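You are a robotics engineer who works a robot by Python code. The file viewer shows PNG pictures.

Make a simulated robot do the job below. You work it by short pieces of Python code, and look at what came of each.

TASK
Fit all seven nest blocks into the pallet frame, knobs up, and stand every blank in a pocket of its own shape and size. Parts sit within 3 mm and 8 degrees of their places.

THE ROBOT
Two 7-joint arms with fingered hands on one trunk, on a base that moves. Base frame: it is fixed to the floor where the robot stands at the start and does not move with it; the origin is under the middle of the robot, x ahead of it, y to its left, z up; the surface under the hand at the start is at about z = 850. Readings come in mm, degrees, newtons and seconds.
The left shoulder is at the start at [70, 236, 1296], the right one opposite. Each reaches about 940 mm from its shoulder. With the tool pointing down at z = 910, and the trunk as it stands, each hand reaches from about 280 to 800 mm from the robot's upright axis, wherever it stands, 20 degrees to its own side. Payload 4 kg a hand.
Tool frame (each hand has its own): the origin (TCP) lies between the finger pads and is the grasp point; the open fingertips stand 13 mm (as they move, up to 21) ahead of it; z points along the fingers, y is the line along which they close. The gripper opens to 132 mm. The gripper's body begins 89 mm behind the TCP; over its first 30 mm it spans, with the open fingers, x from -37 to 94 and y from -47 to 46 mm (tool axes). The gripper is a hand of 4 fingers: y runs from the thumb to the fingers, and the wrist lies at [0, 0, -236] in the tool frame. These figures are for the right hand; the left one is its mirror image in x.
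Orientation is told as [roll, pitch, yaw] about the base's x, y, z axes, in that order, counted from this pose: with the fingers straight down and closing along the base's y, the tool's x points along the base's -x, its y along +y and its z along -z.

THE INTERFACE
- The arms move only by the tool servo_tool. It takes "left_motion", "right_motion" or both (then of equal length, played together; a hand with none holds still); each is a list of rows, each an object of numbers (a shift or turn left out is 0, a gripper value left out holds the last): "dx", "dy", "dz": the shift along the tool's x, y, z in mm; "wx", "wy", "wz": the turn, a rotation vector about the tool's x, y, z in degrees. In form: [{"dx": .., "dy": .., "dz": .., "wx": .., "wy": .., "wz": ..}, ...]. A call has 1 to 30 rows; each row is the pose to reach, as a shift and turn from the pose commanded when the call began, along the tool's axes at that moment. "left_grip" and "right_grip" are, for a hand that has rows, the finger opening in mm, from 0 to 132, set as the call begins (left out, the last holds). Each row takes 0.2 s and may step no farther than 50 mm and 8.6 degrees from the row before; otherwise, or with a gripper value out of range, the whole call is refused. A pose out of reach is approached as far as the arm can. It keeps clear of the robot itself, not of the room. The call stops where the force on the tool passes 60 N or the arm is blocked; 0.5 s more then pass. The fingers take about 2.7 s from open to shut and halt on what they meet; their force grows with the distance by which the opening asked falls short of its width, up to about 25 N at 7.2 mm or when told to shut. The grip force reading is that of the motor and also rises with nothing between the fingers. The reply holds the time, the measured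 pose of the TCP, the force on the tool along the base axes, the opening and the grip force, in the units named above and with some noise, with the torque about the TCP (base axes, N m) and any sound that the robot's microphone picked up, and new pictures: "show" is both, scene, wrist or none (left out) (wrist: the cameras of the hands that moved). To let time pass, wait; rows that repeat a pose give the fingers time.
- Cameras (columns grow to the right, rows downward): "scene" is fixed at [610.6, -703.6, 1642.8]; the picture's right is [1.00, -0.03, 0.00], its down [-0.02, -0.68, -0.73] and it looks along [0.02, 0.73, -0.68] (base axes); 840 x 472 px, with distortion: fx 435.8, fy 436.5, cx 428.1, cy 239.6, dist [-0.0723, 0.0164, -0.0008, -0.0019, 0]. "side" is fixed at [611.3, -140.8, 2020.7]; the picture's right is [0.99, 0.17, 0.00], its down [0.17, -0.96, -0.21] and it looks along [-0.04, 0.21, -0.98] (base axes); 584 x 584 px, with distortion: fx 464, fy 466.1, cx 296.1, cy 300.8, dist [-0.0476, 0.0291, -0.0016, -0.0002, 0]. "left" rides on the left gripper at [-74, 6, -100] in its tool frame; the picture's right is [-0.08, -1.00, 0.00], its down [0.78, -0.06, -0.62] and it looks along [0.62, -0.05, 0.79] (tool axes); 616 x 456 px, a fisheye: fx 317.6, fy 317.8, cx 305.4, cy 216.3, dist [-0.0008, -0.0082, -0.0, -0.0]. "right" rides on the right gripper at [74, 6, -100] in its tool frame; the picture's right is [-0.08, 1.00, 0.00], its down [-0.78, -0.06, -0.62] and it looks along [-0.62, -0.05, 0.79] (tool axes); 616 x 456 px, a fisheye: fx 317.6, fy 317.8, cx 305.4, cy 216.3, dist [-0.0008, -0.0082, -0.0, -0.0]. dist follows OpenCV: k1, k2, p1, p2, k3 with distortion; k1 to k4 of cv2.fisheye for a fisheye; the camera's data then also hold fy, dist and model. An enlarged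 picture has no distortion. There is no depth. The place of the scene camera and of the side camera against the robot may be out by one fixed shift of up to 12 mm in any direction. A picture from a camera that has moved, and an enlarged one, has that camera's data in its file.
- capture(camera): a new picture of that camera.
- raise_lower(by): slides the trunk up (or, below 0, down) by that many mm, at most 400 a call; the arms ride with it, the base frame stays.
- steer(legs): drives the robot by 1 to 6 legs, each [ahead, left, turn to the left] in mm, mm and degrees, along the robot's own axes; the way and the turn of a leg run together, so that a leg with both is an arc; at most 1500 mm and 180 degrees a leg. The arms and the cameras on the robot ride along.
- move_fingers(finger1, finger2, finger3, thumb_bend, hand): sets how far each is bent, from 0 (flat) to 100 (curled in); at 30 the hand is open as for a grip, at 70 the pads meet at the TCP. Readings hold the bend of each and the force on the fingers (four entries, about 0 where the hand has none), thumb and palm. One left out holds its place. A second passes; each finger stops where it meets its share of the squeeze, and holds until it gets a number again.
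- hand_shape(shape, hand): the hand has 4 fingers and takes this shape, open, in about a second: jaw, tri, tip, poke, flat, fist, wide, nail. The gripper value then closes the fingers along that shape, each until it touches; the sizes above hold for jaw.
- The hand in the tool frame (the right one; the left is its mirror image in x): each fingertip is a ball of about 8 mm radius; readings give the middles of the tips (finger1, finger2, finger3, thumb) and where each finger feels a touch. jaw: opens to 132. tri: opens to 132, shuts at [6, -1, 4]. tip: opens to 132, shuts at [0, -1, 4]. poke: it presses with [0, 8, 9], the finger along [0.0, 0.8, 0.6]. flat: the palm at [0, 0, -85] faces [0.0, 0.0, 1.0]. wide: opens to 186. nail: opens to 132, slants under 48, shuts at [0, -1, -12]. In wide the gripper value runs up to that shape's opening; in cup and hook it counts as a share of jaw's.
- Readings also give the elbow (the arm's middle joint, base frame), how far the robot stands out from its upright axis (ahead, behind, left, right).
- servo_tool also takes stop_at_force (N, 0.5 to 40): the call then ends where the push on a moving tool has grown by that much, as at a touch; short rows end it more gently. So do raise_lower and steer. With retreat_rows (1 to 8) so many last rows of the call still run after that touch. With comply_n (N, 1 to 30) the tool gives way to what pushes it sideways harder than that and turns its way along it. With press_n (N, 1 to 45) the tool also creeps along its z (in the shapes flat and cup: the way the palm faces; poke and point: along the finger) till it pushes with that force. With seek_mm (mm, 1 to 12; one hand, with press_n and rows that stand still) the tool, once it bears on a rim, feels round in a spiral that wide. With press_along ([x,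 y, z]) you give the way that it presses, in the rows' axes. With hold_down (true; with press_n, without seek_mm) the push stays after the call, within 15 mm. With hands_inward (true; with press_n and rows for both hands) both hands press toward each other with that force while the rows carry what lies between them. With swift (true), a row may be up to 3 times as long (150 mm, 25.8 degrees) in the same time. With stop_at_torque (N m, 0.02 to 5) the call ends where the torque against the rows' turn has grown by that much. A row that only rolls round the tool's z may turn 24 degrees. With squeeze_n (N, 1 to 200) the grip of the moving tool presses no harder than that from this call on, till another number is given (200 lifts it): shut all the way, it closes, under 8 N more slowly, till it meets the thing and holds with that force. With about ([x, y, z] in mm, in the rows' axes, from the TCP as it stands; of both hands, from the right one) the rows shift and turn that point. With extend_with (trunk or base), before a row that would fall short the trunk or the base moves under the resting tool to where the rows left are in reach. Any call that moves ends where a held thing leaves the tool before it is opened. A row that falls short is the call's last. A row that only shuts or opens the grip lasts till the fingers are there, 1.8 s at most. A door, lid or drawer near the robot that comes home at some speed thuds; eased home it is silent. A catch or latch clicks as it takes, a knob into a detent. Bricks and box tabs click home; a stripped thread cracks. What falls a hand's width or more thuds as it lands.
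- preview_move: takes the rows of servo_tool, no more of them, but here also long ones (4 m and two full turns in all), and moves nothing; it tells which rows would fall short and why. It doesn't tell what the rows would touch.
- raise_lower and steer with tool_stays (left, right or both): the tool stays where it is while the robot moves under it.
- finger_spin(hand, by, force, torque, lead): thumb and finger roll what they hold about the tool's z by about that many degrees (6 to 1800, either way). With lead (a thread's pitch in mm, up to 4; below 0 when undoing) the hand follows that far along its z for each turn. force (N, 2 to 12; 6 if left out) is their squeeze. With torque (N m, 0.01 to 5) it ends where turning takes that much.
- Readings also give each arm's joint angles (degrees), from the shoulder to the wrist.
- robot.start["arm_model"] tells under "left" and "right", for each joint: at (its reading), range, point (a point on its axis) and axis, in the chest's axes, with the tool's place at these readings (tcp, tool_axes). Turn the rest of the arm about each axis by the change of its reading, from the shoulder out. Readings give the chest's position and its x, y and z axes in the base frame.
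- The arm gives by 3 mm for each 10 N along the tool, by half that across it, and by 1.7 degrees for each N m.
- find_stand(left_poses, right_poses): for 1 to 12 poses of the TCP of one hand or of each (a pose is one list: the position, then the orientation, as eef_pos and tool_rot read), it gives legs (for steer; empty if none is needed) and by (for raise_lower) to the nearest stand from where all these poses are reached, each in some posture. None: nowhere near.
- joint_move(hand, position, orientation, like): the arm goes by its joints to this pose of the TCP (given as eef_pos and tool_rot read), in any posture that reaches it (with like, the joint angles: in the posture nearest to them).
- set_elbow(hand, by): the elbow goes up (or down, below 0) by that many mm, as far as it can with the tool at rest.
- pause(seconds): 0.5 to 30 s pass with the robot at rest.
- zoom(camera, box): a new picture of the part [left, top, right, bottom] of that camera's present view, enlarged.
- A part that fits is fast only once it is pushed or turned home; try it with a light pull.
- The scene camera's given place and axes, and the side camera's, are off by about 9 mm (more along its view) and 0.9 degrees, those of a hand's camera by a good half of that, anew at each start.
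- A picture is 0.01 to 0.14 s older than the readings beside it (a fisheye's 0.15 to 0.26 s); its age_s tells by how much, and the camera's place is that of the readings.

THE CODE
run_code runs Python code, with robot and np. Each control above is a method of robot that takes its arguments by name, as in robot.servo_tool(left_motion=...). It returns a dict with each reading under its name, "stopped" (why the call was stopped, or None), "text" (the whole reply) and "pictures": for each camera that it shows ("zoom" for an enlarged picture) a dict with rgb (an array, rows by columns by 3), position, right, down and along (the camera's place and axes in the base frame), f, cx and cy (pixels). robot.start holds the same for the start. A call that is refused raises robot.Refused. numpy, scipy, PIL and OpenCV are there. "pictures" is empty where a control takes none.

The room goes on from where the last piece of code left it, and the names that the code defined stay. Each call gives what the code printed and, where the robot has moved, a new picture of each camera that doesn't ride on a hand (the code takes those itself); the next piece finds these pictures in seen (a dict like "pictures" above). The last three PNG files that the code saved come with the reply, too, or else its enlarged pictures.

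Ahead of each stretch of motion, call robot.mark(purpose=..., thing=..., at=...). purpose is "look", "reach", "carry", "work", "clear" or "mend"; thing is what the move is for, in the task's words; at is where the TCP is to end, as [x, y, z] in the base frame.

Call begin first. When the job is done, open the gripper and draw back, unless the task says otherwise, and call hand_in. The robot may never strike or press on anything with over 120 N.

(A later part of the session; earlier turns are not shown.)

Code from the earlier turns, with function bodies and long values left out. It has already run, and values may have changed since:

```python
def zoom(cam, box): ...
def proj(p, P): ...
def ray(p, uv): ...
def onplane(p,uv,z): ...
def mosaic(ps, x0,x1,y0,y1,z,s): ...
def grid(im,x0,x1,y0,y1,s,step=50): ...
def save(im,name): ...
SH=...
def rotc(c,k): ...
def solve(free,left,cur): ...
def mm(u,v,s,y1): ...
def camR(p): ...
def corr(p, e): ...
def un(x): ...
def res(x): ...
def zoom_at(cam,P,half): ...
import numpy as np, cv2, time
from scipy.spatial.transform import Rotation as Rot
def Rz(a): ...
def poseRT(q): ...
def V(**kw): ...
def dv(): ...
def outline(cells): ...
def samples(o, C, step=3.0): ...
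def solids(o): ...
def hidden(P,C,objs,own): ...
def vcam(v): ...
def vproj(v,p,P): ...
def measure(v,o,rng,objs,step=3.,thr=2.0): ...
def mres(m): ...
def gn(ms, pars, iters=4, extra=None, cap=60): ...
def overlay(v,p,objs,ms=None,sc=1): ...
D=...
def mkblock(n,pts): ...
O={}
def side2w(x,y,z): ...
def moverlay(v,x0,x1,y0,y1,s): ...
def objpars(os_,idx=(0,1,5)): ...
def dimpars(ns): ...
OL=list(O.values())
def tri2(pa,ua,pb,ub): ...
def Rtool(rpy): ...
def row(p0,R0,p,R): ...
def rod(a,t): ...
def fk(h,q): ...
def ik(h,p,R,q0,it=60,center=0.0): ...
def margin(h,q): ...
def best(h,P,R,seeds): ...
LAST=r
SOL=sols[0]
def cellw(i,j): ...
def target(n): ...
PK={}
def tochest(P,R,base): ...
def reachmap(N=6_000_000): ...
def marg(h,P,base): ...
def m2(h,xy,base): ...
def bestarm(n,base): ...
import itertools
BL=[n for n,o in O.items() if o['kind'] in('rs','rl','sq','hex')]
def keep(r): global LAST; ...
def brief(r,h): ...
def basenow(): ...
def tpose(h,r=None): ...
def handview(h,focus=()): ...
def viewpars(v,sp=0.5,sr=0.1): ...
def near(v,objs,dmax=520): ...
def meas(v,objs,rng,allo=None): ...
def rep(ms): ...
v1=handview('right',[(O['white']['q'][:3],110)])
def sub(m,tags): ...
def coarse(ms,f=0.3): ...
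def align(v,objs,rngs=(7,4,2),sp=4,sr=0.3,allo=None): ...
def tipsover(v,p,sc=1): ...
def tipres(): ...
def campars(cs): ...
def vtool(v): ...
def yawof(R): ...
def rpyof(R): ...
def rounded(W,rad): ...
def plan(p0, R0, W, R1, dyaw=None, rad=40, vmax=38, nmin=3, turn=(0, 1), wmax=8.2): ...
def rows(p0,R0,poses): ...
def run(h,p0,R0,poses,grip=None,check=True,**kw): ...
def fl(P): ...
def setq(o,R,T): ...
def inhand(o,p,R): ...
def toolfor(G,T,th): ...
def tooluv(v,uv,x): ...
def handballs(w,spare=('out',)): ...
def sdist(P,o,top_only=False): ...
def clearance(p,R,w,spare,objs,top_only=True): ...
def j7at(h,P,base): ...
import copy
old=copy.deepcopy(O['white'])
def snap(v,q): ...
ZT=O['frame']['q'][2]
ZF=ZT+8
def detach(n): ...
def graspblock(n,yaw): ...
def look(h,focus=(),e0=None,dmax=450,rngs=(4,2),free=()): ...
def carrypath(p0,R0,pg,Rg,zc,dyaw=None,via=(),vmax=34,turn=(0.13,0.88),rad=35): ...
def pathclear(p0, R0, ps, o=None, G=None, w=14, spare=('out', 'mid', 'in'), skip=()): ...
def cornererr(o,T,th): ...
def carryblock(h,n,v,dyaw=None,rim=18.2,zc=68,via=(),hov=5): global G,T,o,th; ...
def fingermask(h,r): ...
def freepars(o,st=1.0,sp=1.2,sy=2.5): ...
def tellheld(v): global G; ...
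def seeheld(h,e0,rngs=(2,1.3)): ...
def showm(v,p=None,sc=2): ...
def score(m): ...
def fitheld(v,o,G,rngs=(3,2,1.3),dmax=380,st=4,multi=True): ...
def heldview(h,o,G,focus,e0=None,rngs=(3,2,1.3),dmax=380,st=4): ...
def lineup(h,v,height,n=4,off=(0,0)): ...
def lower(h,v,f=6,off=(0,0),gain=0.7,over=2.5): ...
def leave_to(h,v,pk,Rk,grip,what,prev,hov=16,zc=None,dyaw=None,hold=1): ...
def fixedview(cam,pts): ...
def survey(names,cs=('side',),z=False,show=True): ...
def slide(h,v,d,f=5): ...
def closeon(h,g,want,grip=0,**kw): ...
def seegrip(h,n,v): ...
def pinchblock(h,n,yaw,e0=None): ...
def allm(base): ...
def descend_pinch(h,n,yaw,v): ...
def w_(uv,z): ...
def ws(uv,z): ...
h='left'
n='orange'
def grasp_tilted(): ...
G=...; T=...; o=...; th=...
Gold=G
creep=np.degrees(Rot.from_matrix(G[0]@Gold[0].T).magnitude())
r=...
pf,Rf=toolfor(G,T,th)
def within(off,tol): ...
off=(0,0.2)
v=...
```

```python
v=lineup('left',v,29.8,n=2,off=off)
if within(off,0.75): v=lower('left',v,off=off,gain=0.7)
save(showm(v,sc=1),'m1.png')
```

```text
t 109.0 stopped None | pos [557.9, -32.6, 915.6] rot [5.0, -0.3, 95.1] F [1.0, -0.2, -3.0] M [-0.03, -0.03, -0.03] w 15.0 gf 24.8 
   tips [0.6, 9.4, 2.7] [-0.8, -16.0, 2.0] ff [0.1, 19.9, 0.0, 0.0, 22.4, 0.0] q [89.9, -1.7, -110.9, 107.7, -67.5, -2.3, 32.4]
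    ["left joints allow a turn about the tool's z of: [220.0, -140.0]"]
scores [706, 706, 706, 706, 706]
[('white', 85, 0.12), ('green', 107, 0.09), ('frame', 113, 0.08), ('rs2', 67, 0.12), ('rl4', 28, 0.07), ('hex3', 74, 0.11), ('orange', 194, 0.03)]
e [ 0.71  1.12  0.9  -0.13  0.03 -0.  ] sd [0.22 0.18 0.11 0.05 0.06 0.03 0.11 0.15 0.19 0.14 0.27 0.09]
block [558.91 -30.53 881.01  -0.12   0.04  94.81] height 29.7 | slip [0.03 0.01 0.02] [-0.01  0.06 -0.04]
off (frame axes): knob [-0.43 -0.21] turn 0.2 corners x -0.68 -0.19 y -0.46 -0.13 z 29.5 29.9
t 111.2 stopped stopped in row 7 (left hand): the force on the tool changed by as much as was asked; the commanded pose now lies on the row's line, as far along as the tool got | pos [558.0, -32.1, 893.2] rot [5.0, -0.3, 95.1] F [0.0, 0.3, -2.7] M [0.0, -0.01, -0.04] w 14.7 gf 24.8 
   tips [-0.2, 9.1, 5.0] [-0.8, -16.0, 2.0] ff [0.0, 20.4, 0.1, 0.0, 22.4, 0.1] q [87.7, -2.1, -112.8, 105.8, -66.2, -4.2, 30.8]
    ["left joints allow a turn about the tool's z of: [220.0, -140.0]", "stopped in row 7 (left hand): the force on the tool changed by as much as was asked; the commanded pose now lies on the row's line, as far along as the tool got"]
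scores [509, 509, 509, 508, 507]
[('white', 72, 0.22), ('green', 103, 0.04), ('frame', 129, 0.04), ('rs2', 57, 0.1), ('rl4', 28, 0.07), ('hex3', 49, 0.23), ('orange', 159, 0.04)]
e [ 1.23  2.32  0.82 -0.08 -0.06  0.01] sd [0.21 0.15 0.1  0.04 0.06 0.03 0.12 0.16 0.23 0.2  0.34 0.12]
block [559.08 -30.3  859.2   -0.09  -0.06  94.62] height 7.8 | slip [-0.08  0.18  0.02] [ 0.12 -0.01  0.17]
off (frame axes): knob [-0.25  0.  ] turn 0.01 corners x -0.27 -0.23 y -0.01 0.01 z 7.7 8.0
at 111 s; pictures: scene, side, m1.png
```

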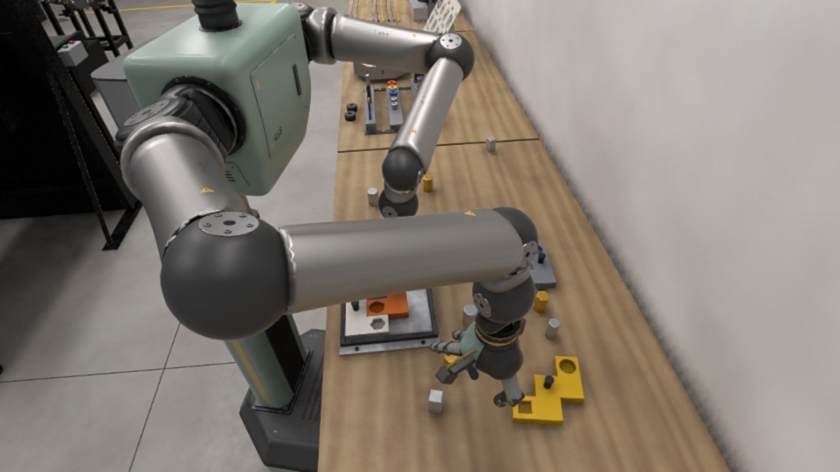

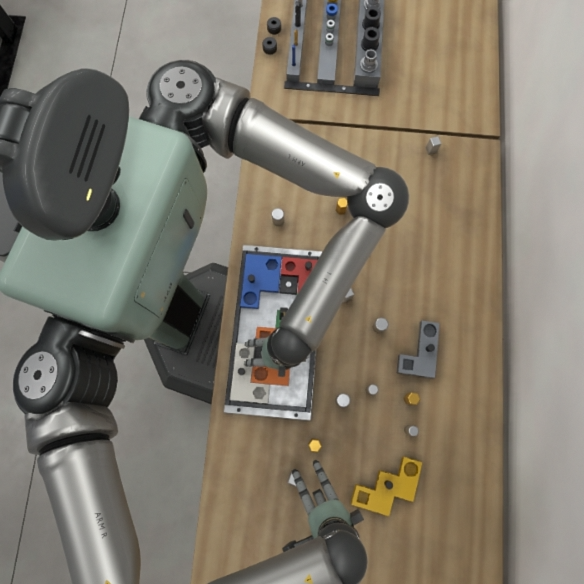

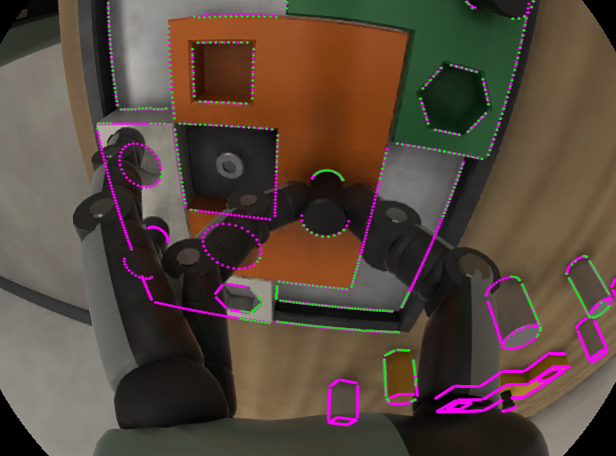

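```python
o['q'][2:5]=[ZF,0,0]
WANT=np.array([-0.5,-1.3,36.6])
def graspblock(n,yaw):
    R=Rtool([0,0,yaw]); return O[n]['q'][:3]-R@WANT,R
def pinchblock(h,n,yaw,e0=None):
    v=look(h,[(O[n]['q'][:3]+[0,0,30],80)],e0=e0,rngs=(5,3,2),free=[O[n]]); p0,R0=vtool(v); pk,Rk=graspblock(n,yaw); pk=pk-[0,0,0.6]; print('to go',pk-p0)
    run(h,p0,R0,[(np.r_[pk[:2],p0[2]+(pk[2]-p0[2])*u],Rk) for u in(0.4,0.8,1)],check=False)
    for k in range(2):
        v=look(h,[(O[n]['q'][:3]+[0,0,30],80)],e0=v['e'],rngs=(3,2)); p0,R0=vtool(v); g=inhand(O[n],p0,R0)[1]; d=g-WANT; print('block in tool',g)
        if (np.abs(d)<[1.3,2.2,1.4]).all() or k==1: break
        r=keep(robot.servo_tool(**{h+'_motion':[dict(dx=float(d[0]),dy=float(d[1]),dz=float(d[2]))]})); brief(r,h)
    assert (np.abs(d)<[1.7,2.6,1.8]).all()
    r=keep(robot.servo_tool(**{h+'_motion':[dict(dz=0)],h+'_grip':0})); brief(r,h); print(r.get(h+'_touch'))
    return seegrip(h,n,v)
pk,Rk=graspblock('gray',-32)
leave_to('left',v,pk,Rk,36,'gray nest block','orange')
survey(['white'])
v=pinchblock('left','gray',-32)
save(showm(v,sc=1),'m1.png')
```

```text
26 {'held': (99, None), 'hand': (6.0, 'orange', 1)}
t 118.3 stopped None | pos [914.9, 49.4, 901.6] rot [-0.5, 0.2, -31.9] F [0.5, -0.1, -0.4] M [0.0, 0.03, 0.01] w 36.4 gf 0.2 
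   tips [0.2, 24.5, 4.7] [0.2, -28.5, 2.5] ff [0.0, 0.1, 0.0, 0.0, 0.0, 0.0] q [91.4, -3.7, -135.5, 45.4, -54.5, 31.4, -144.0]
    ["left joints allow a turn about the tool's z of: [40.0, -350.0]"]
white off [0.02 0.28] turn -0.0 z 8.0 [0. 0.] [('side', 204, 0.03)]
[('green', 56, 0.41), ('gray', 207, 0.05), ('sq2', 49, 0.42), ('rl3', 81, 0.1), ('rs2', 83, 0.18), ('rl4', 55, 0.21), ('hex2', 87, 0.13)]
e [-1.27  0.36 -0.25  0.04  0.05 -0.01]
to go [ -0.39   1.   -14.12]
t 119.3 stopped None | pos [915.4, 52.8, 887.1] rot [0.3, 0.0, -32.4] F [0.0, 0.2, -0.9] M [0.02, 0.03, -0.02] w 36.4 gf 0.0 
   tips [0.2, 24.5, 4.7] [0.2, -28.5, 2.5] ff [0.1, 0.0, 0.1, 0.0, 0.0, 0.0] q [89.8, -4.3, -136.5, 44.2, -53.6, 30.7, -144.2]
    ["left joints allow a turn about the tool's z of: [30.0, -350.0]"]
[('orange', 33, 0.24), ('gray', 202, 0.06), ('sq2', 26, 0.33), ('rl3', 87, 0.13), ('rs2', 85, 0.14), ('rl4', 56, 0.2), ('hex2', 78, 0.14)]
e [-1.97  0.67  1.86  0.03  0.05  0.07]
block in tool [-1.23 -2.33 37.36]
t 121.2 stopped None | pos [915.5, 52.9, 886.8] rot [0.4, 0.2, -32.3] F [1.3, -0.3, 1.1] M [0.04, -0.01, -0.02] w 10.8 gf 25.2 
   tips [0.0, 9.9, 5.5] [-0.2, -14.9, 2.9] ff [0.1, 22.6, 0.1, 0.0, 22.7, 0.1] q [89.8, -4.3, -136.5, 44.3, -53.6, 30.7, -144.2]
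    ["left joints allow a turn about the tool's z of: [30.0, -350.0]"]
[None, [0.3, 6.2, 4.9], None, [0.3, -8.7, 2.9]]
[('orange', 43, 0.26), ('gray', 198, 0.13), ('sq2', 30, 0.27), ('rl3', 86, 0.31), ('rs2', 86, 0.27), ('rl4', 60, 0.3), ('hex2', 77, 0.14)]
e [-2.25  0.36  0.96  0.05  0.06 -0.01]
in tool [-1.25 -2.18 36.16]
at 121 s; pictures: scene, side, m1.png
```

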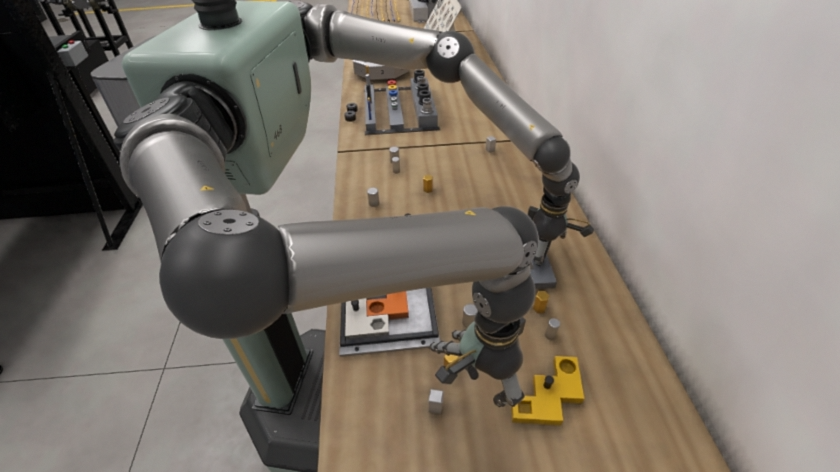

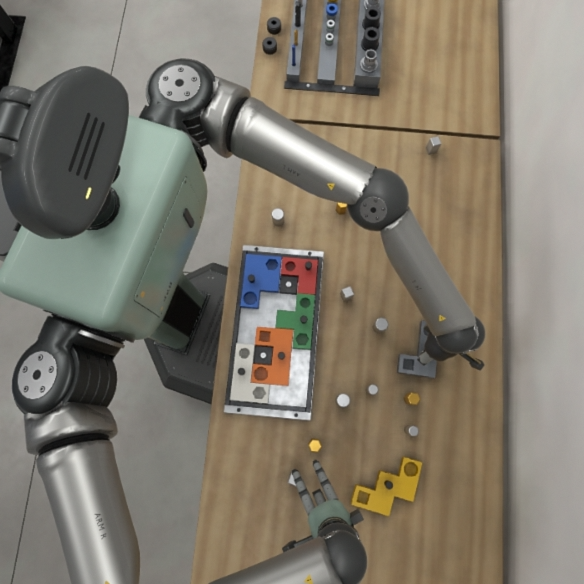

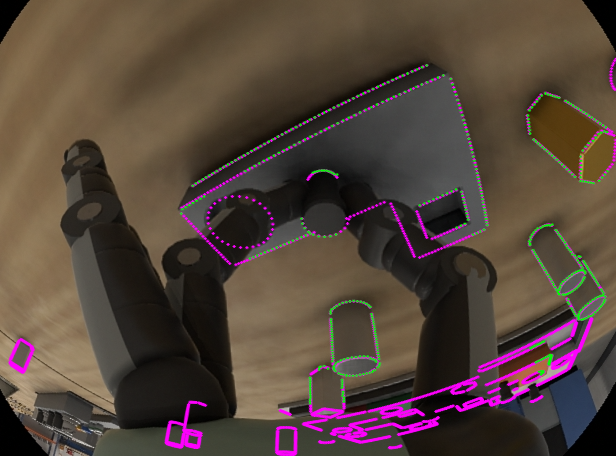

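```python
survey(['white','orange','green','blue','red'])
def carryblock(h,n,v,dyaw=None,rim=28,zc=78,via=(),hov=8,nmin=24):
    global o,G,T,th
    assert LAST[h+'_finger forces'][1]>19
    p0,R0=vtool(v); o=detach(n); G=inhand(o,p0,R0); T,th=target(n); T[2]=ZF
    pg,Rg=toolfor(G,[T[0],T[1],ZT+rim+hov],th); z=p0[2]+zc
    ps=plan(p0,R0,[np.r_[p0[:2],z]]+[np.r_[a[:2],z] for a in via]+[np.r_[pg[:2],z],pg],Rg,dyaw=dyaw,rad=30,nmin=nmin,turn=(0.2,0.88)); c=pathclear(p0,R0,ps,o,G); print(len(ps),c)
    assert c['held'][0]>3 and c['hand'][0]>2
    robot.mark(purpose='carry',thing=n+' nest block',at=fl(pg-[0,0,ZT+rim+hov-ZF]))
    r=run(h,p0,R0,ps); assert r['stopped'] is None
    return seeheld(h,v['e'],(4,2.5,1.5))
v=carryblock('left','gray',v)
save(showm(v),'m1.png')
```

```text
white off [0.1  0.19] turn -0.01 z 8.0 [0. 0.] [('side', 204, 0.04)]
orange off [-0.42  0.05] turn -0.01 z 8.0 [0. 0.] [('side', 203, 0.08)]
green off [0.04 0.67] turn 0.34 z 8.0 [0. 0.] [('side', 205, 0.09)]
blue off [-0.91  0.51] turn 0.0 z 8.0 [0. 0.] [('side', 258, 0.04)]
red off [0.31 0.14] turn 0.27 z 8.0 [0. 0.] [('side', 153, 0.05)]
24 {'held': (8.0, 'white', 24), 'hand': (44.8, 'green', 24)}
t 127.0 stopped None | pos [610.1, -71.6, 924.2] rot [0.4, 0.2, -28.8] F [0.4, -0.3, -3.3] M [0.04, -0.02, 0.02] w 10.8 gf 25.3 
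   tips [0.0, 9.9, 5.5] [-0.2, -14.9, 2.9] ff [0.0, 22.3, 0.1, 0.1, 22.3, 0.0] q [95.5, -8.5, -115.0, 97.2, -63.9, 2.2, -94.6]
    ["left joints allow a turn about the tool's z of: [90.0, -270.0]"]
scores [484, 484, 484, 484, 483]
[('white', 115, 0.24), ('orange', 131, 0.16), ('blue', 27, 0.09), ('green', 17, 0.34), ('frame', 166, 0.1), ('sq2', 55, 0.35), ('gray', 198, 0.04)]
e [-1.54  0.85  0.76 -0.   -0.08  0.12] sd [0.18 0.27 0.26 0.06 0.07 0.05 0.19 0.16 0.3  0.27 0.33 0.15]
block [609.21 -72.91 888.21   0.03   0.11   4.95] height 36.9 | slip [-0.1   0.22  0.1 ] [-0.12 -0.01  0.01]
off (frame axes): knob [ 0.36 -0.55] turn 0.34 corners x -0.05 0.77 y -0.96 -0.41 z 36.8 37.0
at 127 s; pictures: scene, side, m1.png
```

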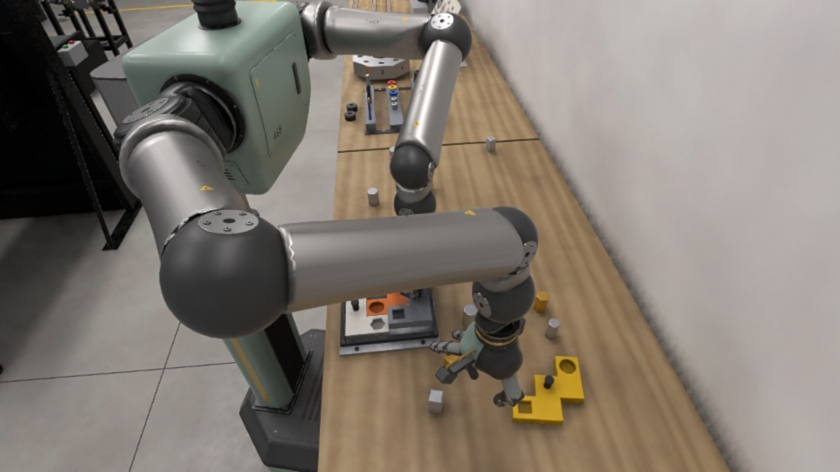

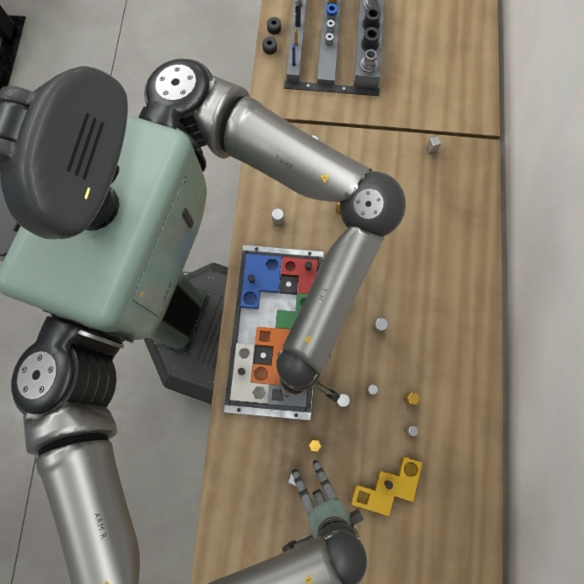

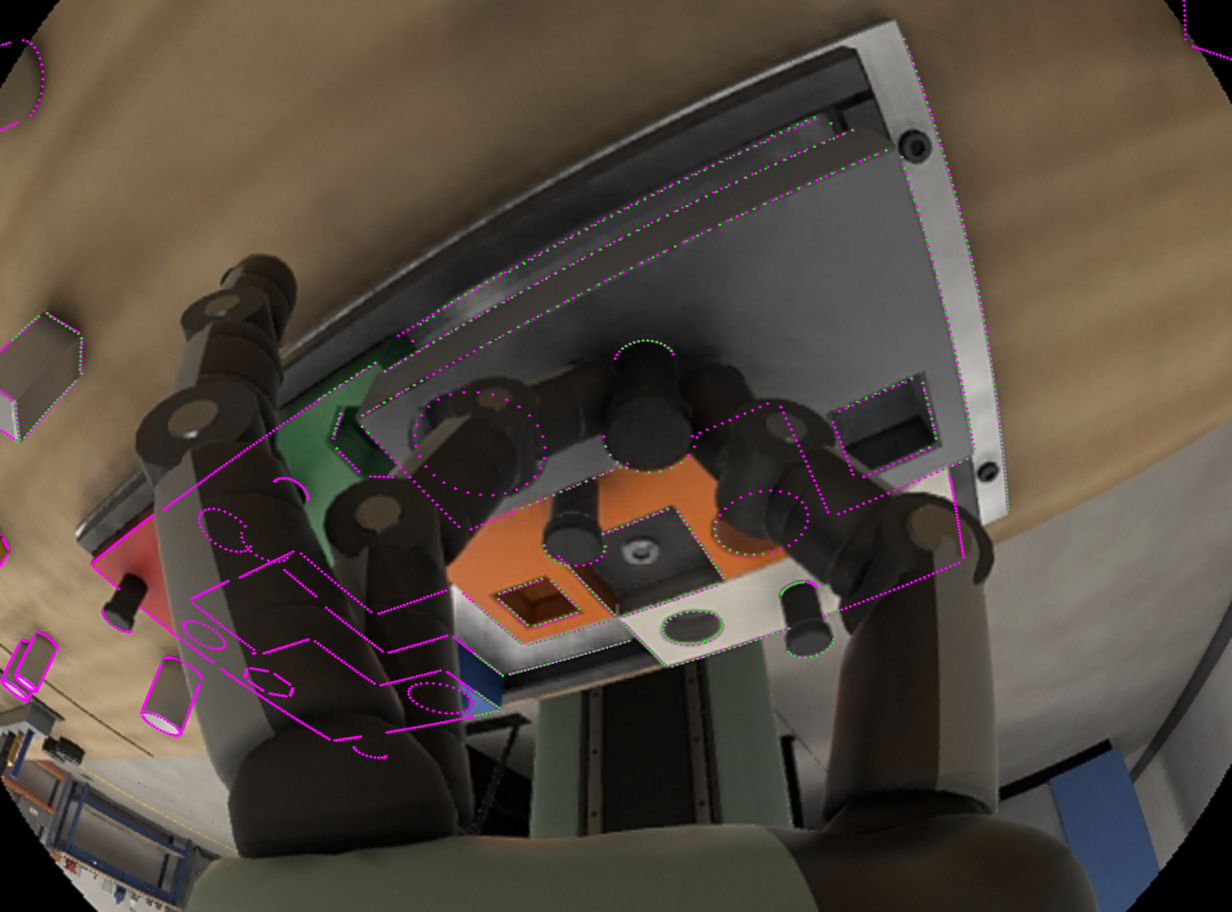

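```python
def settle_in(h,v,off,tol=0.7,heights=(30.5,29.8,29.4)):
    for k,z in enumerate(heights):
        v=lineup(h,v,z,n=3 if k==0 else 2,off=off)
        if within(off,tol): return lower(h,v,off=off,gain=0.6)
    print('not yet true'); return v
v=settle_in('left',v,(0.05,0.05))
save(showm(v,sc=1),'m1.png')
```

```text
t 127.9 stopped None | pos [610.9, -71.6, 917.2] rot [0.4, 0.2, -28.8] F [0.1, -0.7, -1.4] M [0.05, 0.0, 0.01] w 10.7 gf 24.6 
   tips [0.0, 9.9, 5.5] [-0.2, -14.9, 2.9] ff [0.0, 22.3, 0.0, 0.1, 22.4, 0.0] q [94.8, -8.6, -115.7, 96.7, -63.4, 1.7, -95.1]
    ["left joints allow a turn about the tool's z of: [90.0, -270.0]"]
scores [402, 450, 403, 402, 402]
[('white', 121, 0.13), ('orange', 137, 0.19), ('blue', 19, 0.14), ('red', 19, 0.34), ('frame', 161, 0.07), ('sq2', 49, 0.3), ('gray', 197, 0.06)]
e [-0.32  0.03  2.35 -0.02  0.01  0.14] sd [0.17 0.26 0.26 0.06 0.07 0.05 0.19 0.16 0.3  0.27 0.35 0.16]
block [610.86 -72.08 882.81   0.03   0.09   5.04] height 31.5 | slip [0.03 0.   0.01] [ 0.1   0.05 -0.08]
off (frame axes): knob [2.07 0.14] turn 0.44 corners x 1.54 2.6 y -0.38 0.32 z 31.4 31.5
t 128.5 stopped None | pos [608.3, -70.8, 916.4] rot [0.7, -0.3, -29.2] F [0.4, -0.6, -1.9] M [0.04, -0.04, 0.0] w 10.7 gf 24.7 
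   tips [0.0, 9.9, 5.5] [-0.2, -14.9, 2.9] ff [0.0, 22.3, 0.0, 0.0, 22.3, 0.0] q [94.8, -9.0, -115.9, 97.0, -63.6, 1.1, -94.8]
    ["left joints allow a turn about the tool's z of: [90.0, -270.0]"]
scores [395, 483, 459, 484, 394]
[('white', 117, 0.15), ('orange', 138, 0.2), ('blue', 26, 0.13), ('green', 9, 0.35), ('red', 17, 0.27), ('frame', 164, 0.08), ('sq2', 45, 0.34), ('gray', 208, 0.05)]
e [-0.32  0.31  0.84  0.   -0.02  0.1 ] sd [0.16 0.26 0.25 0.06 0.07 0.05 0.17 0.15 0.28 0.28 0.33 0.16]
block [609.27 -73.08 880.99   0.12  -0.42   4.45] height 29.6 | slip [-0.07 -0.04 -0.02] [-0.05 -0.09  0.08]
off (frame axes): knob [ 0.4  -0.72] turn -0.15 corners x 0.22 0.58 y -0.78 -0.54 z 29.0 29.9
t 129.1 stopped None | pos [608.2, -71.3, 916.6] rot [0.1, 0.1, -29.3] F [1.3, 0.0, -0.8] M [0.06, -0.07, 0.0] w 10.7 gf 25.0 
   tips [0.0, 9.9, 5.5] [-0.2, -14.9, 2.9] ff [0.0, 22.7, 0.1, 0.1, 22.1, 0.1] q [94.6, -8.6, -115.8, 97.0, -63.2, 1.2, -95.2]
    ["left joints allow a turn about the tool's z of: [90.0, -270.0]"]
scores [386, 465, 386, 466, 391]
[('white', 120, 0.17), ('orange', 136, 0.19), ('blue', 20, 0.12), ('green', 8, 0.41), ('red', 18, 0.27), ('frame', 164, 0.07), ('sq2', 39, 0.43), ('gray', 203, 0.04)]
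e [-0.87  0.61  1.37  0.03 -0.04  0.13] sd [0.15 0.26 0.25 0.06 0.07 0.05 0.18 0.16 0.28 0.31 0.35 0.16]
block [608.65 -72.6  880.13  -0.28   0.21   4.55] height 28.8 | slip [ 0.02 -0.02  0.01] [ 0.06  0.05 -0.09]
off (frame axes): knob [-0.18 -0.19] turn -0.05 corners x -0.24 -0.11 y -0.22 -0.13 z 28.4 29.4
t 131.1 stopped stopped in row 6 (left hand): the force on the tool changed by as much as was asked; the commanded pose now lies on the row's line, as far along as the tool got | pos [607.3, -71.6, 895.5] rot [0.2, 0.1, -29.3] F [0.9, -0.8, -1.2] M [0.09, -0.08, 0.01] w 10.7 gf 25.3 
   tips [-0.2, 10.8, 4.9] [-0.2, -14.9, 2.9] ff [0.1, 24.4, 0.0, 0.0, 24.2, 0.1] q [92.5, -9.4, -117.7, 95.2, -61.9, -0.1, -96.2]
    ["left joints allow a turn about the tool's z of: [90.0, -270.0]", "stopped in row 6 (left hand): the force on the tool changed by as much as was asked; the commanded pose now lies on the row's line, as far along as the tool got"]
scores [304, 297, 296, 307, 299]
[('white', 115, 0.21), ('orange', 150, 0.21), ('blue', 15, 0.12), ('red', 34, 0.41), ('frame', 111, 0.08), ('sq2', 19, 0.45), ('gray', 129, 0.05)]
e [-0.39  0.42  2.17  0.08  0.06  0.1 ] sd [0.27 0.26 0.24 0.06 0.07 0.07 0.43 0.27 0.82 0.93 0.73 0.25]
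block [608.03 -72.08 859.59   0.21  -0.1    4.89] height 8.2 | slip [-0.13  0.78 -0.3 ] [-0.43 -0.08 -0.42]
off (frame axes): knob [-0.75  0.37] turn 0.28 corners x -1.09 -0.41 y 0.03 0.48 z 7.9 8.5
at 131 s; pictures: scene, side, m1.png
```

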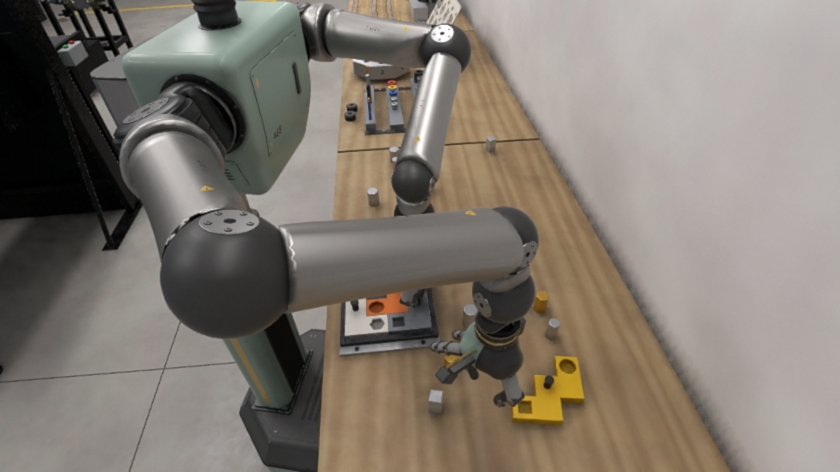

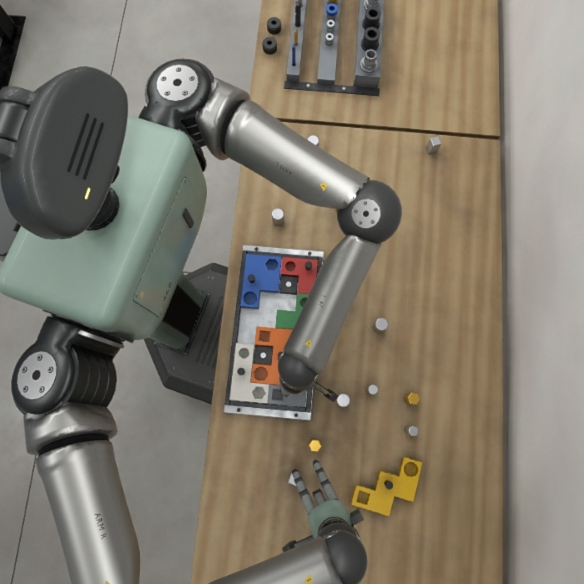

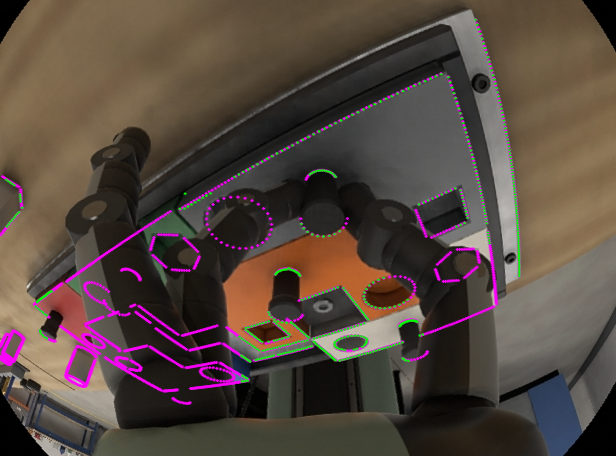

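```python
o['q'][2:5]=[ZF,0,0]
R,C=vcam(v1); p=v1['pics'][-1]; Ro,To=poseRT(old['q'])
cor=[To+Ro@np.r_[np.array([1,-1])*D['c']+D['Phex']/np.cos(np.pi/6)*np.array([np.cos(a),np.sin(a)]),0] for a in np.radians(np.arange(0,360,60))]
for uv in[(163,863),(268,878),(120,773),(152,893),(254,910),(98,801)]:
    d=R@(camR(p).T@ray(p,(np.array(uv,float)+.5)/2-.5)); b=[]
    for c in cor:
        t=(c-C)[:2]@d[:2]/(d[:2]@d[:2]); P=C+t*d; b.append((round(np.linalg.norm((P-c)[:2]),2),round(P[2]-To[2],1)))
    print(uv,sorted(b)[:2])
BB=basenow(); print(BB)
pts={**{n:O[n]['q'][:2] for n in BL},**{n:cellw(*p['ij'])[:2] for n,p in PK.items()}}
pn=list(pts); PP=np.array([pts[n] for n in pn]); pi={n:i for i,n in enumerate(pn)}
m=allm(BB); print({n:(int(m[0,i]),int(m[1,i])) for i,n in enumerate(pn)})
```

```text
(163, 863) [(np.float64(0.86), np.float64(9.0)), (np.float64(2.84), np.float64(65.7))]
(268, 878) [(np.float64(0.08), np.float64(7.5)), (np.float64(3.14), np.float64(37.0))]
(120, 773) [(np.float64(0.34), np.float64(7.2)), (np.float64(1.06), np.float64(37.8))]
(152, 893) [(np.float64(0.02), np.float64(19.1)), (np.float64(2.22), np.float64(73.1))]
(254, 910) [(np.float64(0.06), np.float64(19.3)), (np.float64(3.13), np.float64(47.2))]
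(98, 801) [(np.float64(0.16), np.float64(18.8)), (np.float64(0.91), np.float64(47.8))]
(244.1, 84.1, -9.2, 1344.5)
{'rl1': (0, -1), 'rs1': (7, -1), 'rl2': (-1, -1), 'hex1': (13, -1), 'sq1': (16, -1), 'sq2': (22, 11), 'rl3': (23, 14), 'rs2': (14, 23), 'rl4': (12, 23), 'hex2': (0, 13), 'rs3': (-1, 13), 'hex3': (-1, 21), 'sq3': (-1, 18), 'white_rs': (8, 1), 'white_hex': (5, 4), 'gray_rl': (21, 22), 'gray_sq': (8, 12), 'orange_rl': (10, 5), 'orange_sq': (16, 11), 'yellow_rl': (5, 5), 'yellow_sq': (9, 16), 'green_hex': (24, 24), 'green_rs': (15, 16), 'blue_rl': (0, 0), 'blue_hex': (-1, 3), 'red_rs': (0, 4)}
at 131 s; pictures: none, as the robot has not moved
```

```python
PD=12.; GZ=41.5
ASG=[('sq1','orange_sq','left','B'),('sq2','yellow_sq','left','B'),('rl3','gray_rl','left','B'),('hex2','green_hex','right','B'),('rs3','green_rs','right','B'),('sq3','gray_sq','right','B'),
     ('rs2','white_rs','right','C'),('rl4','orange_rl','right','C'),('hex3','white_hex','right','C'),('rl2','yellow_rl','left','C'),('rl1','blue_rl','left','C'),('hex1','blue_hex','left','C'),('rs1','red_rs','left','C')]
cands=[(x,y,hd,1341) for x in range(80,200,10) for y in range(-40,140,20) for hd in(-9,0,9)]
scs=[]
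for b in cands:
    m=allm(b); scs.append(min(min(m[int(h=='right'),pi[a]],m[int(h=='right'),pi[p]]) for a,p,h,s in ASG if s=='C'))
for i in np.argsort(scs)[::-1][:6]: print(cands[i],round(scs[i],1))
def pocket(pn_,blk=None):
    p=PK[pn_]; b=blk or O[p['block']]; R,T_=poseRT(b['q']); a0=SH[p['block']].get('a0',30) if p['kind']=='hex' else 0
    return T_+R@np.array([p['cell'][0]*D['c'],p['cell'][1]*D['c'],D['hb']-PD]), b['q'][5]+a0
fin={n:copy.deepcopy(O[n]) for n in SOL}; Ty,ty=target('yellow'); fin['yellow']['q'][:]=[Ty[0],Ty[1],ZF,0,0,ty]
ghost={k:dict(name=k,kind=PK[k]['kind'],q=np.r_[pocket(k,fin[PK[k]['block']])[0],0,0,pocket(k,fin[PK[k]['block']])[1]]) for k in PK}
def yaws(kind,th_): return np.arange(0,360,5.) if kind in('rs','rl') else (th_+90+np.arange(0,360,90 if kind=='sq' else 60))%360
def clr1(P,yaw,kind,ob,dopen):
    R=Rtool([0,0,yaw]); p=P-R@np.array([-0.5,-1.3,GZ]); w=2*D[kind]-2
    return min(clearance(p,R,w,('in','mid','out'),[ob])[0],clearance(p,R,w+dopen,('out',),[ob])[0])
pk_=list(PK); CL={}
for k in pk_:
    ys=yaws(PK[k]['kind'],ghost[k]['q'][5]); P=ghost[k]['q'][:3]
    CL[k]=(ys,np.array([min(clr1(P,y,PK[k]['kind'],b,12) for b in fin.values()) for y in ys]),np.array([[99 if j==k else clr1(P,y,PK[k]['kind'],ghost[j],12) for j in pk_] for y in ys]))
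stage={p:s for a,p,h,s in ASG}
import functools
@functools.lru_cache(None)
def dp(mask):
    if mask==(1<<13)-1: return (99,())
    rem=[i for i in range(13) if not mask>>i&1]; done=[i for i in range(13) if mask>>i&1]
    if any(stage[pk_[i]]=='B' for i in rem): rem=[i for i in rem if stage[pk_[i]]=='B']
    b=(-99,())
    for i in rem:
        ys,c0,c1=CL[pk_[i]]; c=np.minimum(c0,c1[:,done].min(1) if done else 99); s,seq=dp(mask|1<<i); s=min(s,c.max())
        if s>b[0]: b=(s,((pk_[i],round(float(c.max()),1)),)+seq)
    return b
print(dp(0))
def okyaws(k,done,thr=6):
    ys,c0,c1=CL[k]; c=np.minimum(c0,c1[:,[pk_.index(d) for d in done]].min(1) if done else 99); return [(int(round(y)),int(a)) for y,a in zip(ys,c) if a>=thr]
for k in pk_: print(k,'if last:',okyaws(k,[j for j in pk_ if j!=k],3)[::1 if PK[k]['kind'] in('sq','hex') else 2])
```

```text
(110, -20, 9, 1341) 17.1
(110, -40, 9, 1341) 16.7
(100, 0, 9, 1341) 16.6
(120, -40, 9, 1341) 16.5
(90, 20, 9, 1341) 16.4
(120, -20, 9, 1341) 15.9
(np.float64(9.9), (('gray_rl', 14.4), ('gray_sq', 30.1), ('orange_sq', 30.1), ('yellow_sq', 21.2), ('green_rs', 10.7), ('green_hex', 16.5), ('white_hex', 24.1), ('orange_rl', 9.9), ('yellow_rl', 23.7), ('white_rs', 21.2), ('blue_rl', 30.1), ('red_rs', 31.5), ('blue_hex', 29.7)))
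white_rs if last: [(45, 4), (55, 6), (65, 7), (75, 11), (85, 15), (95, 21), (105, 17), (115, 12), (125, 8), (135, 5), (145, 3)]
white_hex if last: []
gray_rl if last: [(225, 4), (235, 8), (245, 6), (300, 3), (310, 8), (320, 5)]
gray_sq if last: [(185, 21)]
orange_rl if last: [(120, 4), (130, 9), (140, 7)]
orange_sq if last: []
yellow_rl if last: [(40, 3), (50, 5), (145, 7), (315, 3), (325, 4)]
yellow_sq if last: []
green_hex if last: [(245, 16), (305, 13)]
green_rs if last: [(145, 3), (225, 8), (320, 4), (330, 9)]
blue_rl if last: [(30, 4), (40, 10), (50, 15), (60, 15), (70, 18), (80, 22), (90, 27), (100, 30), (110, 27), (120, 23), (130, 19), (140, 14), (150, 4)]
blue_hex if last: [(305, 3), (5, 29)]
red_rs if last: [(0, 25), (10, 25), (20, 22), (30, 19), (40, 13), (50, 6), (145, 5), (310, 3), (320, 8), (330, 14), (340, 18), (350, 22)]
at 131 s; pictures: none, as the robot has not moved
```

```python
BC=(105,10,6,1341)
RG={}
for a,p,h,s in ASG+[('rl3','gray_rl','right','B')]:
    base=BB if s=='B' else BC
    RG[a,h]=j7at(h,O[a]['q'][:3]+[0,0,60],base); RG[p,h]=j7at(h,ghost[p]['q'][:3]+[0,0,60],base)
print(RG)
PC={}
for a in BL:
    ys=yaws(O[a]['kind'],O[a]['q'][5]); P=O[a]['q'][:3]
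    PC[a]=(ys,np.array([min(clr1(P,y,O[a]['kind'],b,22) for b in list(fin.values())+list(ghost.values())) for y in ys]),np.array([[99 if j==a else clr1(P,y,O[a]['kind'],O[j],22) for j in BL] for y in ys]))
def opts(ys,c,rg):
    return [(y+k,cc) for y,cc in zip(ys,c) for k in(-360,0,360) if rg[0]+5<=y+k<=rg[1]-5 and cc>3]
def planseq(seq,h,y0,done,gone):
    cur={y0:(0,[])}; done=list(done); gone=list(gone); pen=lambda c:max(0,14-c)**2*2.5
    for a,p in seq:
        gone.append(a); ys,c0,c1=PC[a]; left=[i for i,j in enumerate(BL) if j not in gone]; c=np.minimum(c0,c1[:,left].min(1) if left else 99)
        ys2,d0,d1=CL[p]; d=np.minimum(d0,d1[:,[pk_.index(j) for j in done]].min(1) if done else 99); done.append(p)
        for oo in(opts(ys,c,RG[a,h]),opts(ys2,d,RG[p,h])):
            if not oo: return (1e9,[])
            cur={y:min(((s+abs(y-y1)+max(0,abs(y-y1)-120)+pen(cc),l+[(round(float(y),1),round(float(cc)))]) for y1,(s,l) in cur.items()),key=lambda t:t[0]) for y,cc in oo}
    return min(cur.values(),key=lambda t:t[0])
def bestperm(items,h,y0,done,gone):
    return min(((planseq(s,h,y0,done,gone),s) for s in itertools.permutations(items)),key=lambda t:t[0][0])
for rl3hand in('right','left'):
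    done=[];gone=[]; tot=0; print(rl3hand)
    gR=[('hex2','green_hex'),('rs3','green_rs'),('sq3','gray_sq')]; gL=[('sq1','orange_sq'),('sq2','yellow_sq')]
    (gR if rl3hand=='right' else gL).append(('rl3','gray_rl'))
    for items,h,y0 in [(gR,'right',230),(gL,'left',-29),([('rl2','yellow_rl'),('rl1','blue_rl'),('hex1','blue_hex'),('rs1','red_rs')],'left',60),([('rs2','white_rs'),('rl4','orange_rl'),('hex3','white_hex')],'right',100)]:
        (c,l),s=bestperm(items,h,y0,done,gone); print('  ',h,round(c),[(a,p,l[2*i],l[2*i+1]) for i,(a,p) in enumerate(s)] if l else None); done+=[p for a,p in s]; gone+=[a for a,p in s]
```

```text
{('sq1', 'left'): (10, 340, 16), ('orange_sq', 'left'): (-119, 211, 18), ('sq2', 'left'): (-75, 255, 20), ('yellow_sq', 'left'): (-108, 222, 11), ('rl3', 'left'): (-65, 265, 20), ('gray_rl', 'left'): (-101, 229, 21), ('hex2', 'right'): (-126, 204, 17), ('green_hex', 'right'): (-68, 262, 22), ('rs3', 'right'): (-133, 197, 17), ('green_rs', 'right'): (-62, 268, 15), ('sq3', 'right'): (-124, 206, 17), ('gray_sq', 'right'): (-82, 248, 13), ('rs2', 'right'): (-117, 213, 17), ('white_rs', 'right'): (-58, 272, 18), ('rl4', 'right'): (-106, 224, 19), ('orange_rl', 'right'): (-71, 259, 20), ('hex3', 'right'): (-111, 219, 18), ('white_hex', 'right'): (-77, 253, 18), ('rl2', 'left'): (-41, 289, 17), ('yellow_rl', 'left'): (-89, 241, 21), ('rl1', 'left'): (1, 331, 16), ('blue_rl', 'left'): (-83, 247, 21), ('hex1', 'left'): (-19, 311, 18), ('blue_hex', 'left'): (-65, 265, 19), ('rs1', 'left'): (-9, 321, 16), ('red_rs', 'left'): (-58, 272, 20), ('rl3', 'right'): (-98, 232, 13), ('gray_rl', 'right'): (-73, 257, 21)}
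right
   right 234 [('rs3', 'green_rs', (190.0, 12), (225.0, 13)), ('rl3', 'gray_rl', (225.0, 43), (225.0, 13)), ('sq3', 'gray_sq', (168.3, 22), (184.9, 30)), ('hex2', 'green_hex', (179.8, 78), (244.9, 16))]
   left 269 [('sq2', 'yellow_sq', (32.4, 22), (4.6, 8)), ('sq1', 'orange_sq', (25.6, 99), (94.6, 26))]
   left 77 [('hex1', 'blue_hex', (77.3, 40), (64.6, 45)), ('rs1', 'red_rs', (55.0, 17), (35.0, 16)), ('rl2', 'yellow_rl', (35.0, 58), (35.0, 13)), ('rl1', 'blue_rl', (35.0, 99), (45.0, 13))]
   right 200 [('hex3', 'white_hex', (123.4, 64), (184.6, 24)), ('rl4', 'orange_rl', (135.0, 15), (130.0, 10)), ('rs2', 'white_rs', (115.0, 63), (115.0, 13))]
left
   right 230 [('rs3', 'green_rs', (190.0, 12), (225.0, 13)), ('sq3', 'gray_sq', (168.3, 22), (184.9, 30)), ('hex2', 'green_hex', (179.8, 78), (244.9, 21))]
   left 335 [('sq2', 'yellow_sq', (32.4, 22), (4.6, 8)), ('rl3', 'gray_rl', (5.0, 86), (55.0, 11)), ('sq1', 'orange_sq', (115.6, 99), (94.6, 26))]
   left 77 [('hex1', 'blue_hex', (77.3, 40), (64.6, 45)), ('rs1', 'red_rs', (55.0, 17), (35.0, 16)), ('rl2', 'yellow_rl', (35.0, 58), (35.0, 13)), ('rl1', 'blue_rl', (35.0, 99), (45.0, 13))]
   right 200 [('hex3', 'white_hex', (123.4, 64), (184.6, 24)), ('rl4', 'orange_rl', (135.0, 15), (130.0, 10)), ('rs2', 'white_rs', (115.0, 63), (115.0, 13))]
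at 131 s; pictures: none, as the robot has not moved
```

```python
p0,R0=vtool(v); goal=O['sq1']['q'][:3]+[0,0,100]
ps=[(p0,R0)]+plan(p0,R0,[np.r_[p0[:2],ZT+110],goal],Rtool([0,0,25.6]),rad=40,vmax=46,turn=(0.2,0.95)); print(len(ps),pathclear(p0,R0,ps[2:],w=42,spare=('out',)))
robot.mark(purpose='clear',thing='gray nest block',at=fl(goal))
r=run('left',p0,R0,ps,grip=42)
survey(['white','orange','green','blue','red','gray'])
v=look('right',rngs=(6,3,2)); p0,R0=vtool(v)
pk,Rk=graspblock('yellow',38.2)
ps=plan(p0,R0,[pk+[0,0,70],pk+[0,0,16]],Rk,rad=50,nmin=9); print(len(ps),pathclear(p0,R0,ps,w=38,spare=('out',)))
robot.mark(purpose='reach',thing='yellow nest block',at=fl(pk))
run('right',p0,R0,ps,grip=36)
v=pinchblock('right','yellow',38.2)
save(showm(v,sc=1),'m1.png')
```

```text
24 {'held': (99, None), 'hand': (10.7, 'gray', 1)}
t 138.1 stopped None | pos [871.9, 601.7, 951.5] rot [0.1, 0.2, 25.5] F [-0.3, -0.6, -0.2] M [-0.04, 0.03, 0.02] w 43.1 gf 0.0 
   tips [-0.3, 28.9, 5.1] [-0.5, -31.1, 2.9] ff [0.0, 0.0, 0.0, 0.0, 0.1, 0.0] q [97.6, 58.1, -125.8, 55.4, -67.4, 19.6, -145.2]
    ["left joints allow a turn about the tool's z of: [30.0, -330.0]"]
white off [-0.71  0.41] turn -0.03 z 8.0 [0. 0.] [('side', 186, 0.03)]
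orange off [-0.83  0.18] turn -0.09 z 8.0 [0. 0.] [('side', 150, 0.06)]
green off [0.01 0.72] turn 0.3 z 8.0 [0. 0.] [('side', 187, 0.12)]
blue off [-0.92  0.5 ] turn 0.0 z 8.0 [0. 0.] [('side', 258, 0.04)]
red off [0.32 0.13] turn 0.25 z 8.0 [0. 0.] [('side', 154, 0.06)]
gray off [ 0.23 -0.05] turn -0.0 z 8.0 [0. 0.] [('side', 147, 0.38)]
[('white', 40, 0.22), ('yellow', 335, 0.11), ('orange', 20, 0.23), ('gray', 57, 0.38), ('rs3', 83, 0.21), ('hex3', 90, 0.22), ('sq3', 63, 0.23)]
e [-0.26 -0.33  1.06 -0.05 -0.03 -0.07]
9 {'held': (99, None), 'hand': (9.2, 'yellow', 9)}
t 141.0 stopped None | pos [854.3, -282.0, 902.4] rot [-0.4, 0.0, 38.4] F [-0.3, 0.7, -0.2] M [0.01, 0.02, -0.03] w 35.1 gf 0.1 
   tips [0.4, 26.2, 6.0] [-0.6, -27.5, 4.1] ff [0.1, 0.0, 0.1, 0.1, 0.1, 0.0] q [89.5, 22.8, -121.0, 55.3, -62.9, 16.3, -10.8]
    ["right joints allow a turn about the tool's z of: [200.0, -170.0]"]
[('yellow', 292, 0.05), ('rl3', 53, 0.08), ('rs2', 32, 0.11), ('rl4', 28, 0.16)]
e [-0.04  0.9   0.57  0.02 -0.02 -0.01]
to go [ -1.28   1.08 -15.35]
t 142.0 stopped None | pos [852.4, -280.8, 886.9] rot [0.5, 0.1, 38.4] F [0.7, -0.5, -0.1] M [0.01, 0.0, -0.04] w 35.1 gf 0.1 
   tips [0.4, 26.2, 6.0] [-0.6, -27.5, 4.1] ff [0.0, 0.1, 0.0, 0.0, 0.0, 0.1] q [87.8, 22.0, -121.2, 53.4, -62.1, 17.0, -11.4]
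    ["right joints allow a turn about the tool's z of: [210.0, -170.0]"]
[('yellow', 284, 0.04), ('rl3', 46, 0.14), ('rs2', 48, 0.13), ('rl4', 18, 0.15)]
e [ 1.26 -0.67  0.89 -0.01 -0.01 -0.02]
block in tool [-2.02 -1.29 37.19]
t 142.6 stopped None | pos [853.2, -280.4, 887.8] rot [0.2, 0.1, 38.3] F [1.4, 0.0, 0.0] M [-0.01, -0.02, -0.03] w 35.1 gf 0.1 
   tips [0.4, 26.2, 6.0] [-0.6, -27.5, 4.1] ff [0.0, 0.0, 0.0, 0.0, 0.1, 0.1] q [87.7, 21.6, -121.3, 52.9, -62.2, 17.2, -11.4]
    ["right joints allow a turn about the tool's z of: [210.0, -180.0]"]
[('yellow', 284, 0.04), ('rl3', 45, 0.14), ('rs2', 41, 0.09), ('rl4', 19, 0.17)]
e [-1.38 -0.14  0.47  0.01 -0.   -0.02]
block in tool [-1.12 -1.92 36.78]
t 144.5 stopped None | pos [853.1, -280.3, 886.2] rot [0.3, 0.0, 38.3] F [-0.2, 0.5, 0.4] M [0.03, 0.05, 0.01] w 10.4 gf 25.2 
   tips [-0.4, 10.1, 5.9] [0.4, -14.9, 3.2] ff [0.0, 21.5, 0.1, 0.0, 21.5, 0.0] q [87.7, 21.6, -121.3, 52.8, -62.1, 17.2, -11.4]
    ["right joints allow a turn about the tool's z of: [210.0, -180.0]"]
[None, [-0.8, 6.3, 5.4], None, [-1.4, -8.9, 2.4]]
[('yellow', 268, 0.08), ('rl3', 44, 0.17), ('rs2', 52, 0.14), ('rl4', 15, 0.25)]
e [-1.22 -0.33  0.3   0.03  0.01 -0.11]
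in tool [-1.13 -1.78 35.92]
at 144 s; pictures: scene, side, m1.png
```

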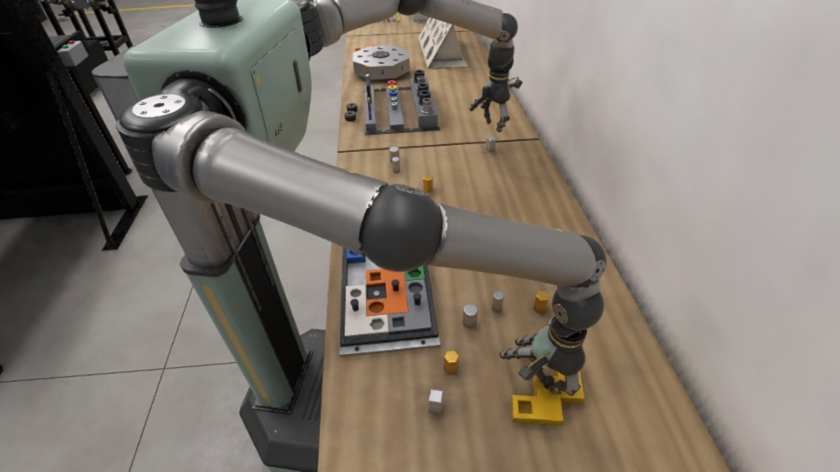

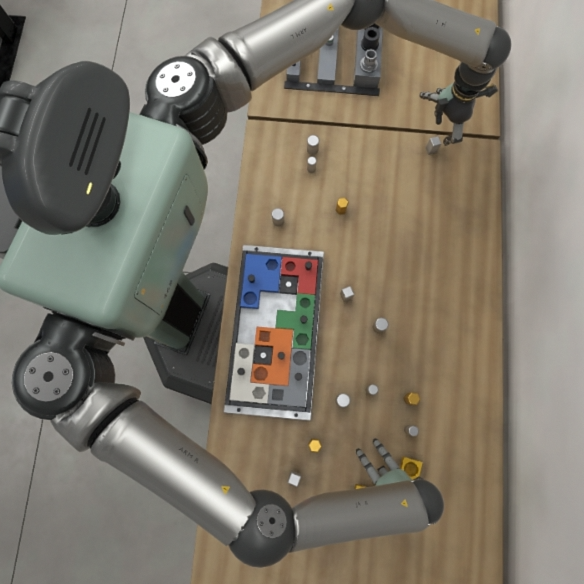

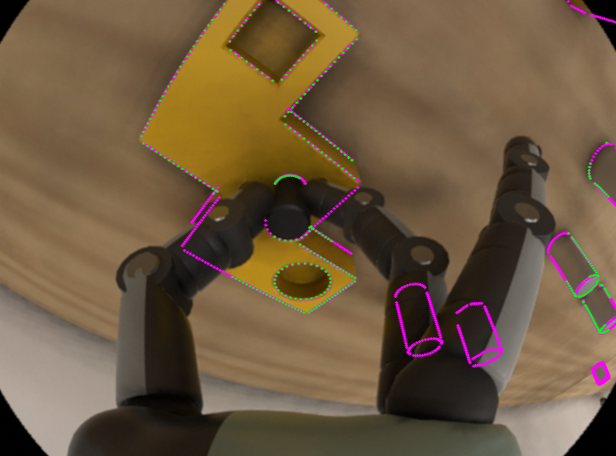

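```python
O['gray']['q'][:2]=(target('gray')[0]+Rz(4.6)@np.array([-0.6,0.2,0]))[:2]
vv=survey(['white','orange','gray'],cs=('side','scene'))
h='right'; n='yellow'
p0,R0=vtool(v); o=detach(n); G=inhand(o,p0,R0); T,th=target(n); T[2]=ZF
pg,Rg=toolfor(G,[T[0]-0.7,T[1]+0.3,ZT+28+8],th); z=p0[2]+80
ps=plan(p0,R0,[np.r_[p0[:2],z],np.r_[pg[:2],z],pg],Rg,dyaw=(yawof(Rg)-yawof(R0))%360,rad=30,nmin=34,turn=(0.08,0.87)); print(len(ps),pathclear(p0,R0,ps,o,G))
k=len(ps)-30; print(k,ps[k-1][0]-p0,yawof(ps[k-1][1]))
print(robot.preview_move(right_motion=rows(p0,R0,ps[k:]))['text'])
```

```text
white off [-0.7   0.38] turn -0.05 z 8.0 [0. 0.] [('side', 186, 0.05), ('scene', 186, 0.08)]
orange off [-0.84  0.09] turn -0.13 z 8.0 [0. 0.] [('side', 150, 0.07), ('scene', 167, 0.13)]
gray off [-0.22 -0.22] turn -0.08 z 8.0 [0. 0.] [('side', 155, 0.43), ('scene', 146, 0.15)]
34 {'held': (8.0, 'white', 34), 'hand': (12.1, 'orange', 34)}
4 [ 0.    0.   21.56] 40.282184271305894
right hand would fall short: row 23, 24, 25, 26, 27, 28, 29, 30 (row 23: joint 5, 7 at its end (1 is at the shoulder); short by 5.0 mm and 76.0 degrees; another posture of the arm reaches the last pose; with extend_with the robot looks for a place from which the rows are in reach)
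right fingertips at the last pose, as now bent (base frame): [[592.0, 16.0, 925.0], [515.0, 51.0, 916.0], [561.0, -18.0, 924.0], [496.0, 67.0, 917.0]]
at 144 s; pictures: scene, side, 718_zoom.png, 720_zoom.png, 722_zoom.png
```

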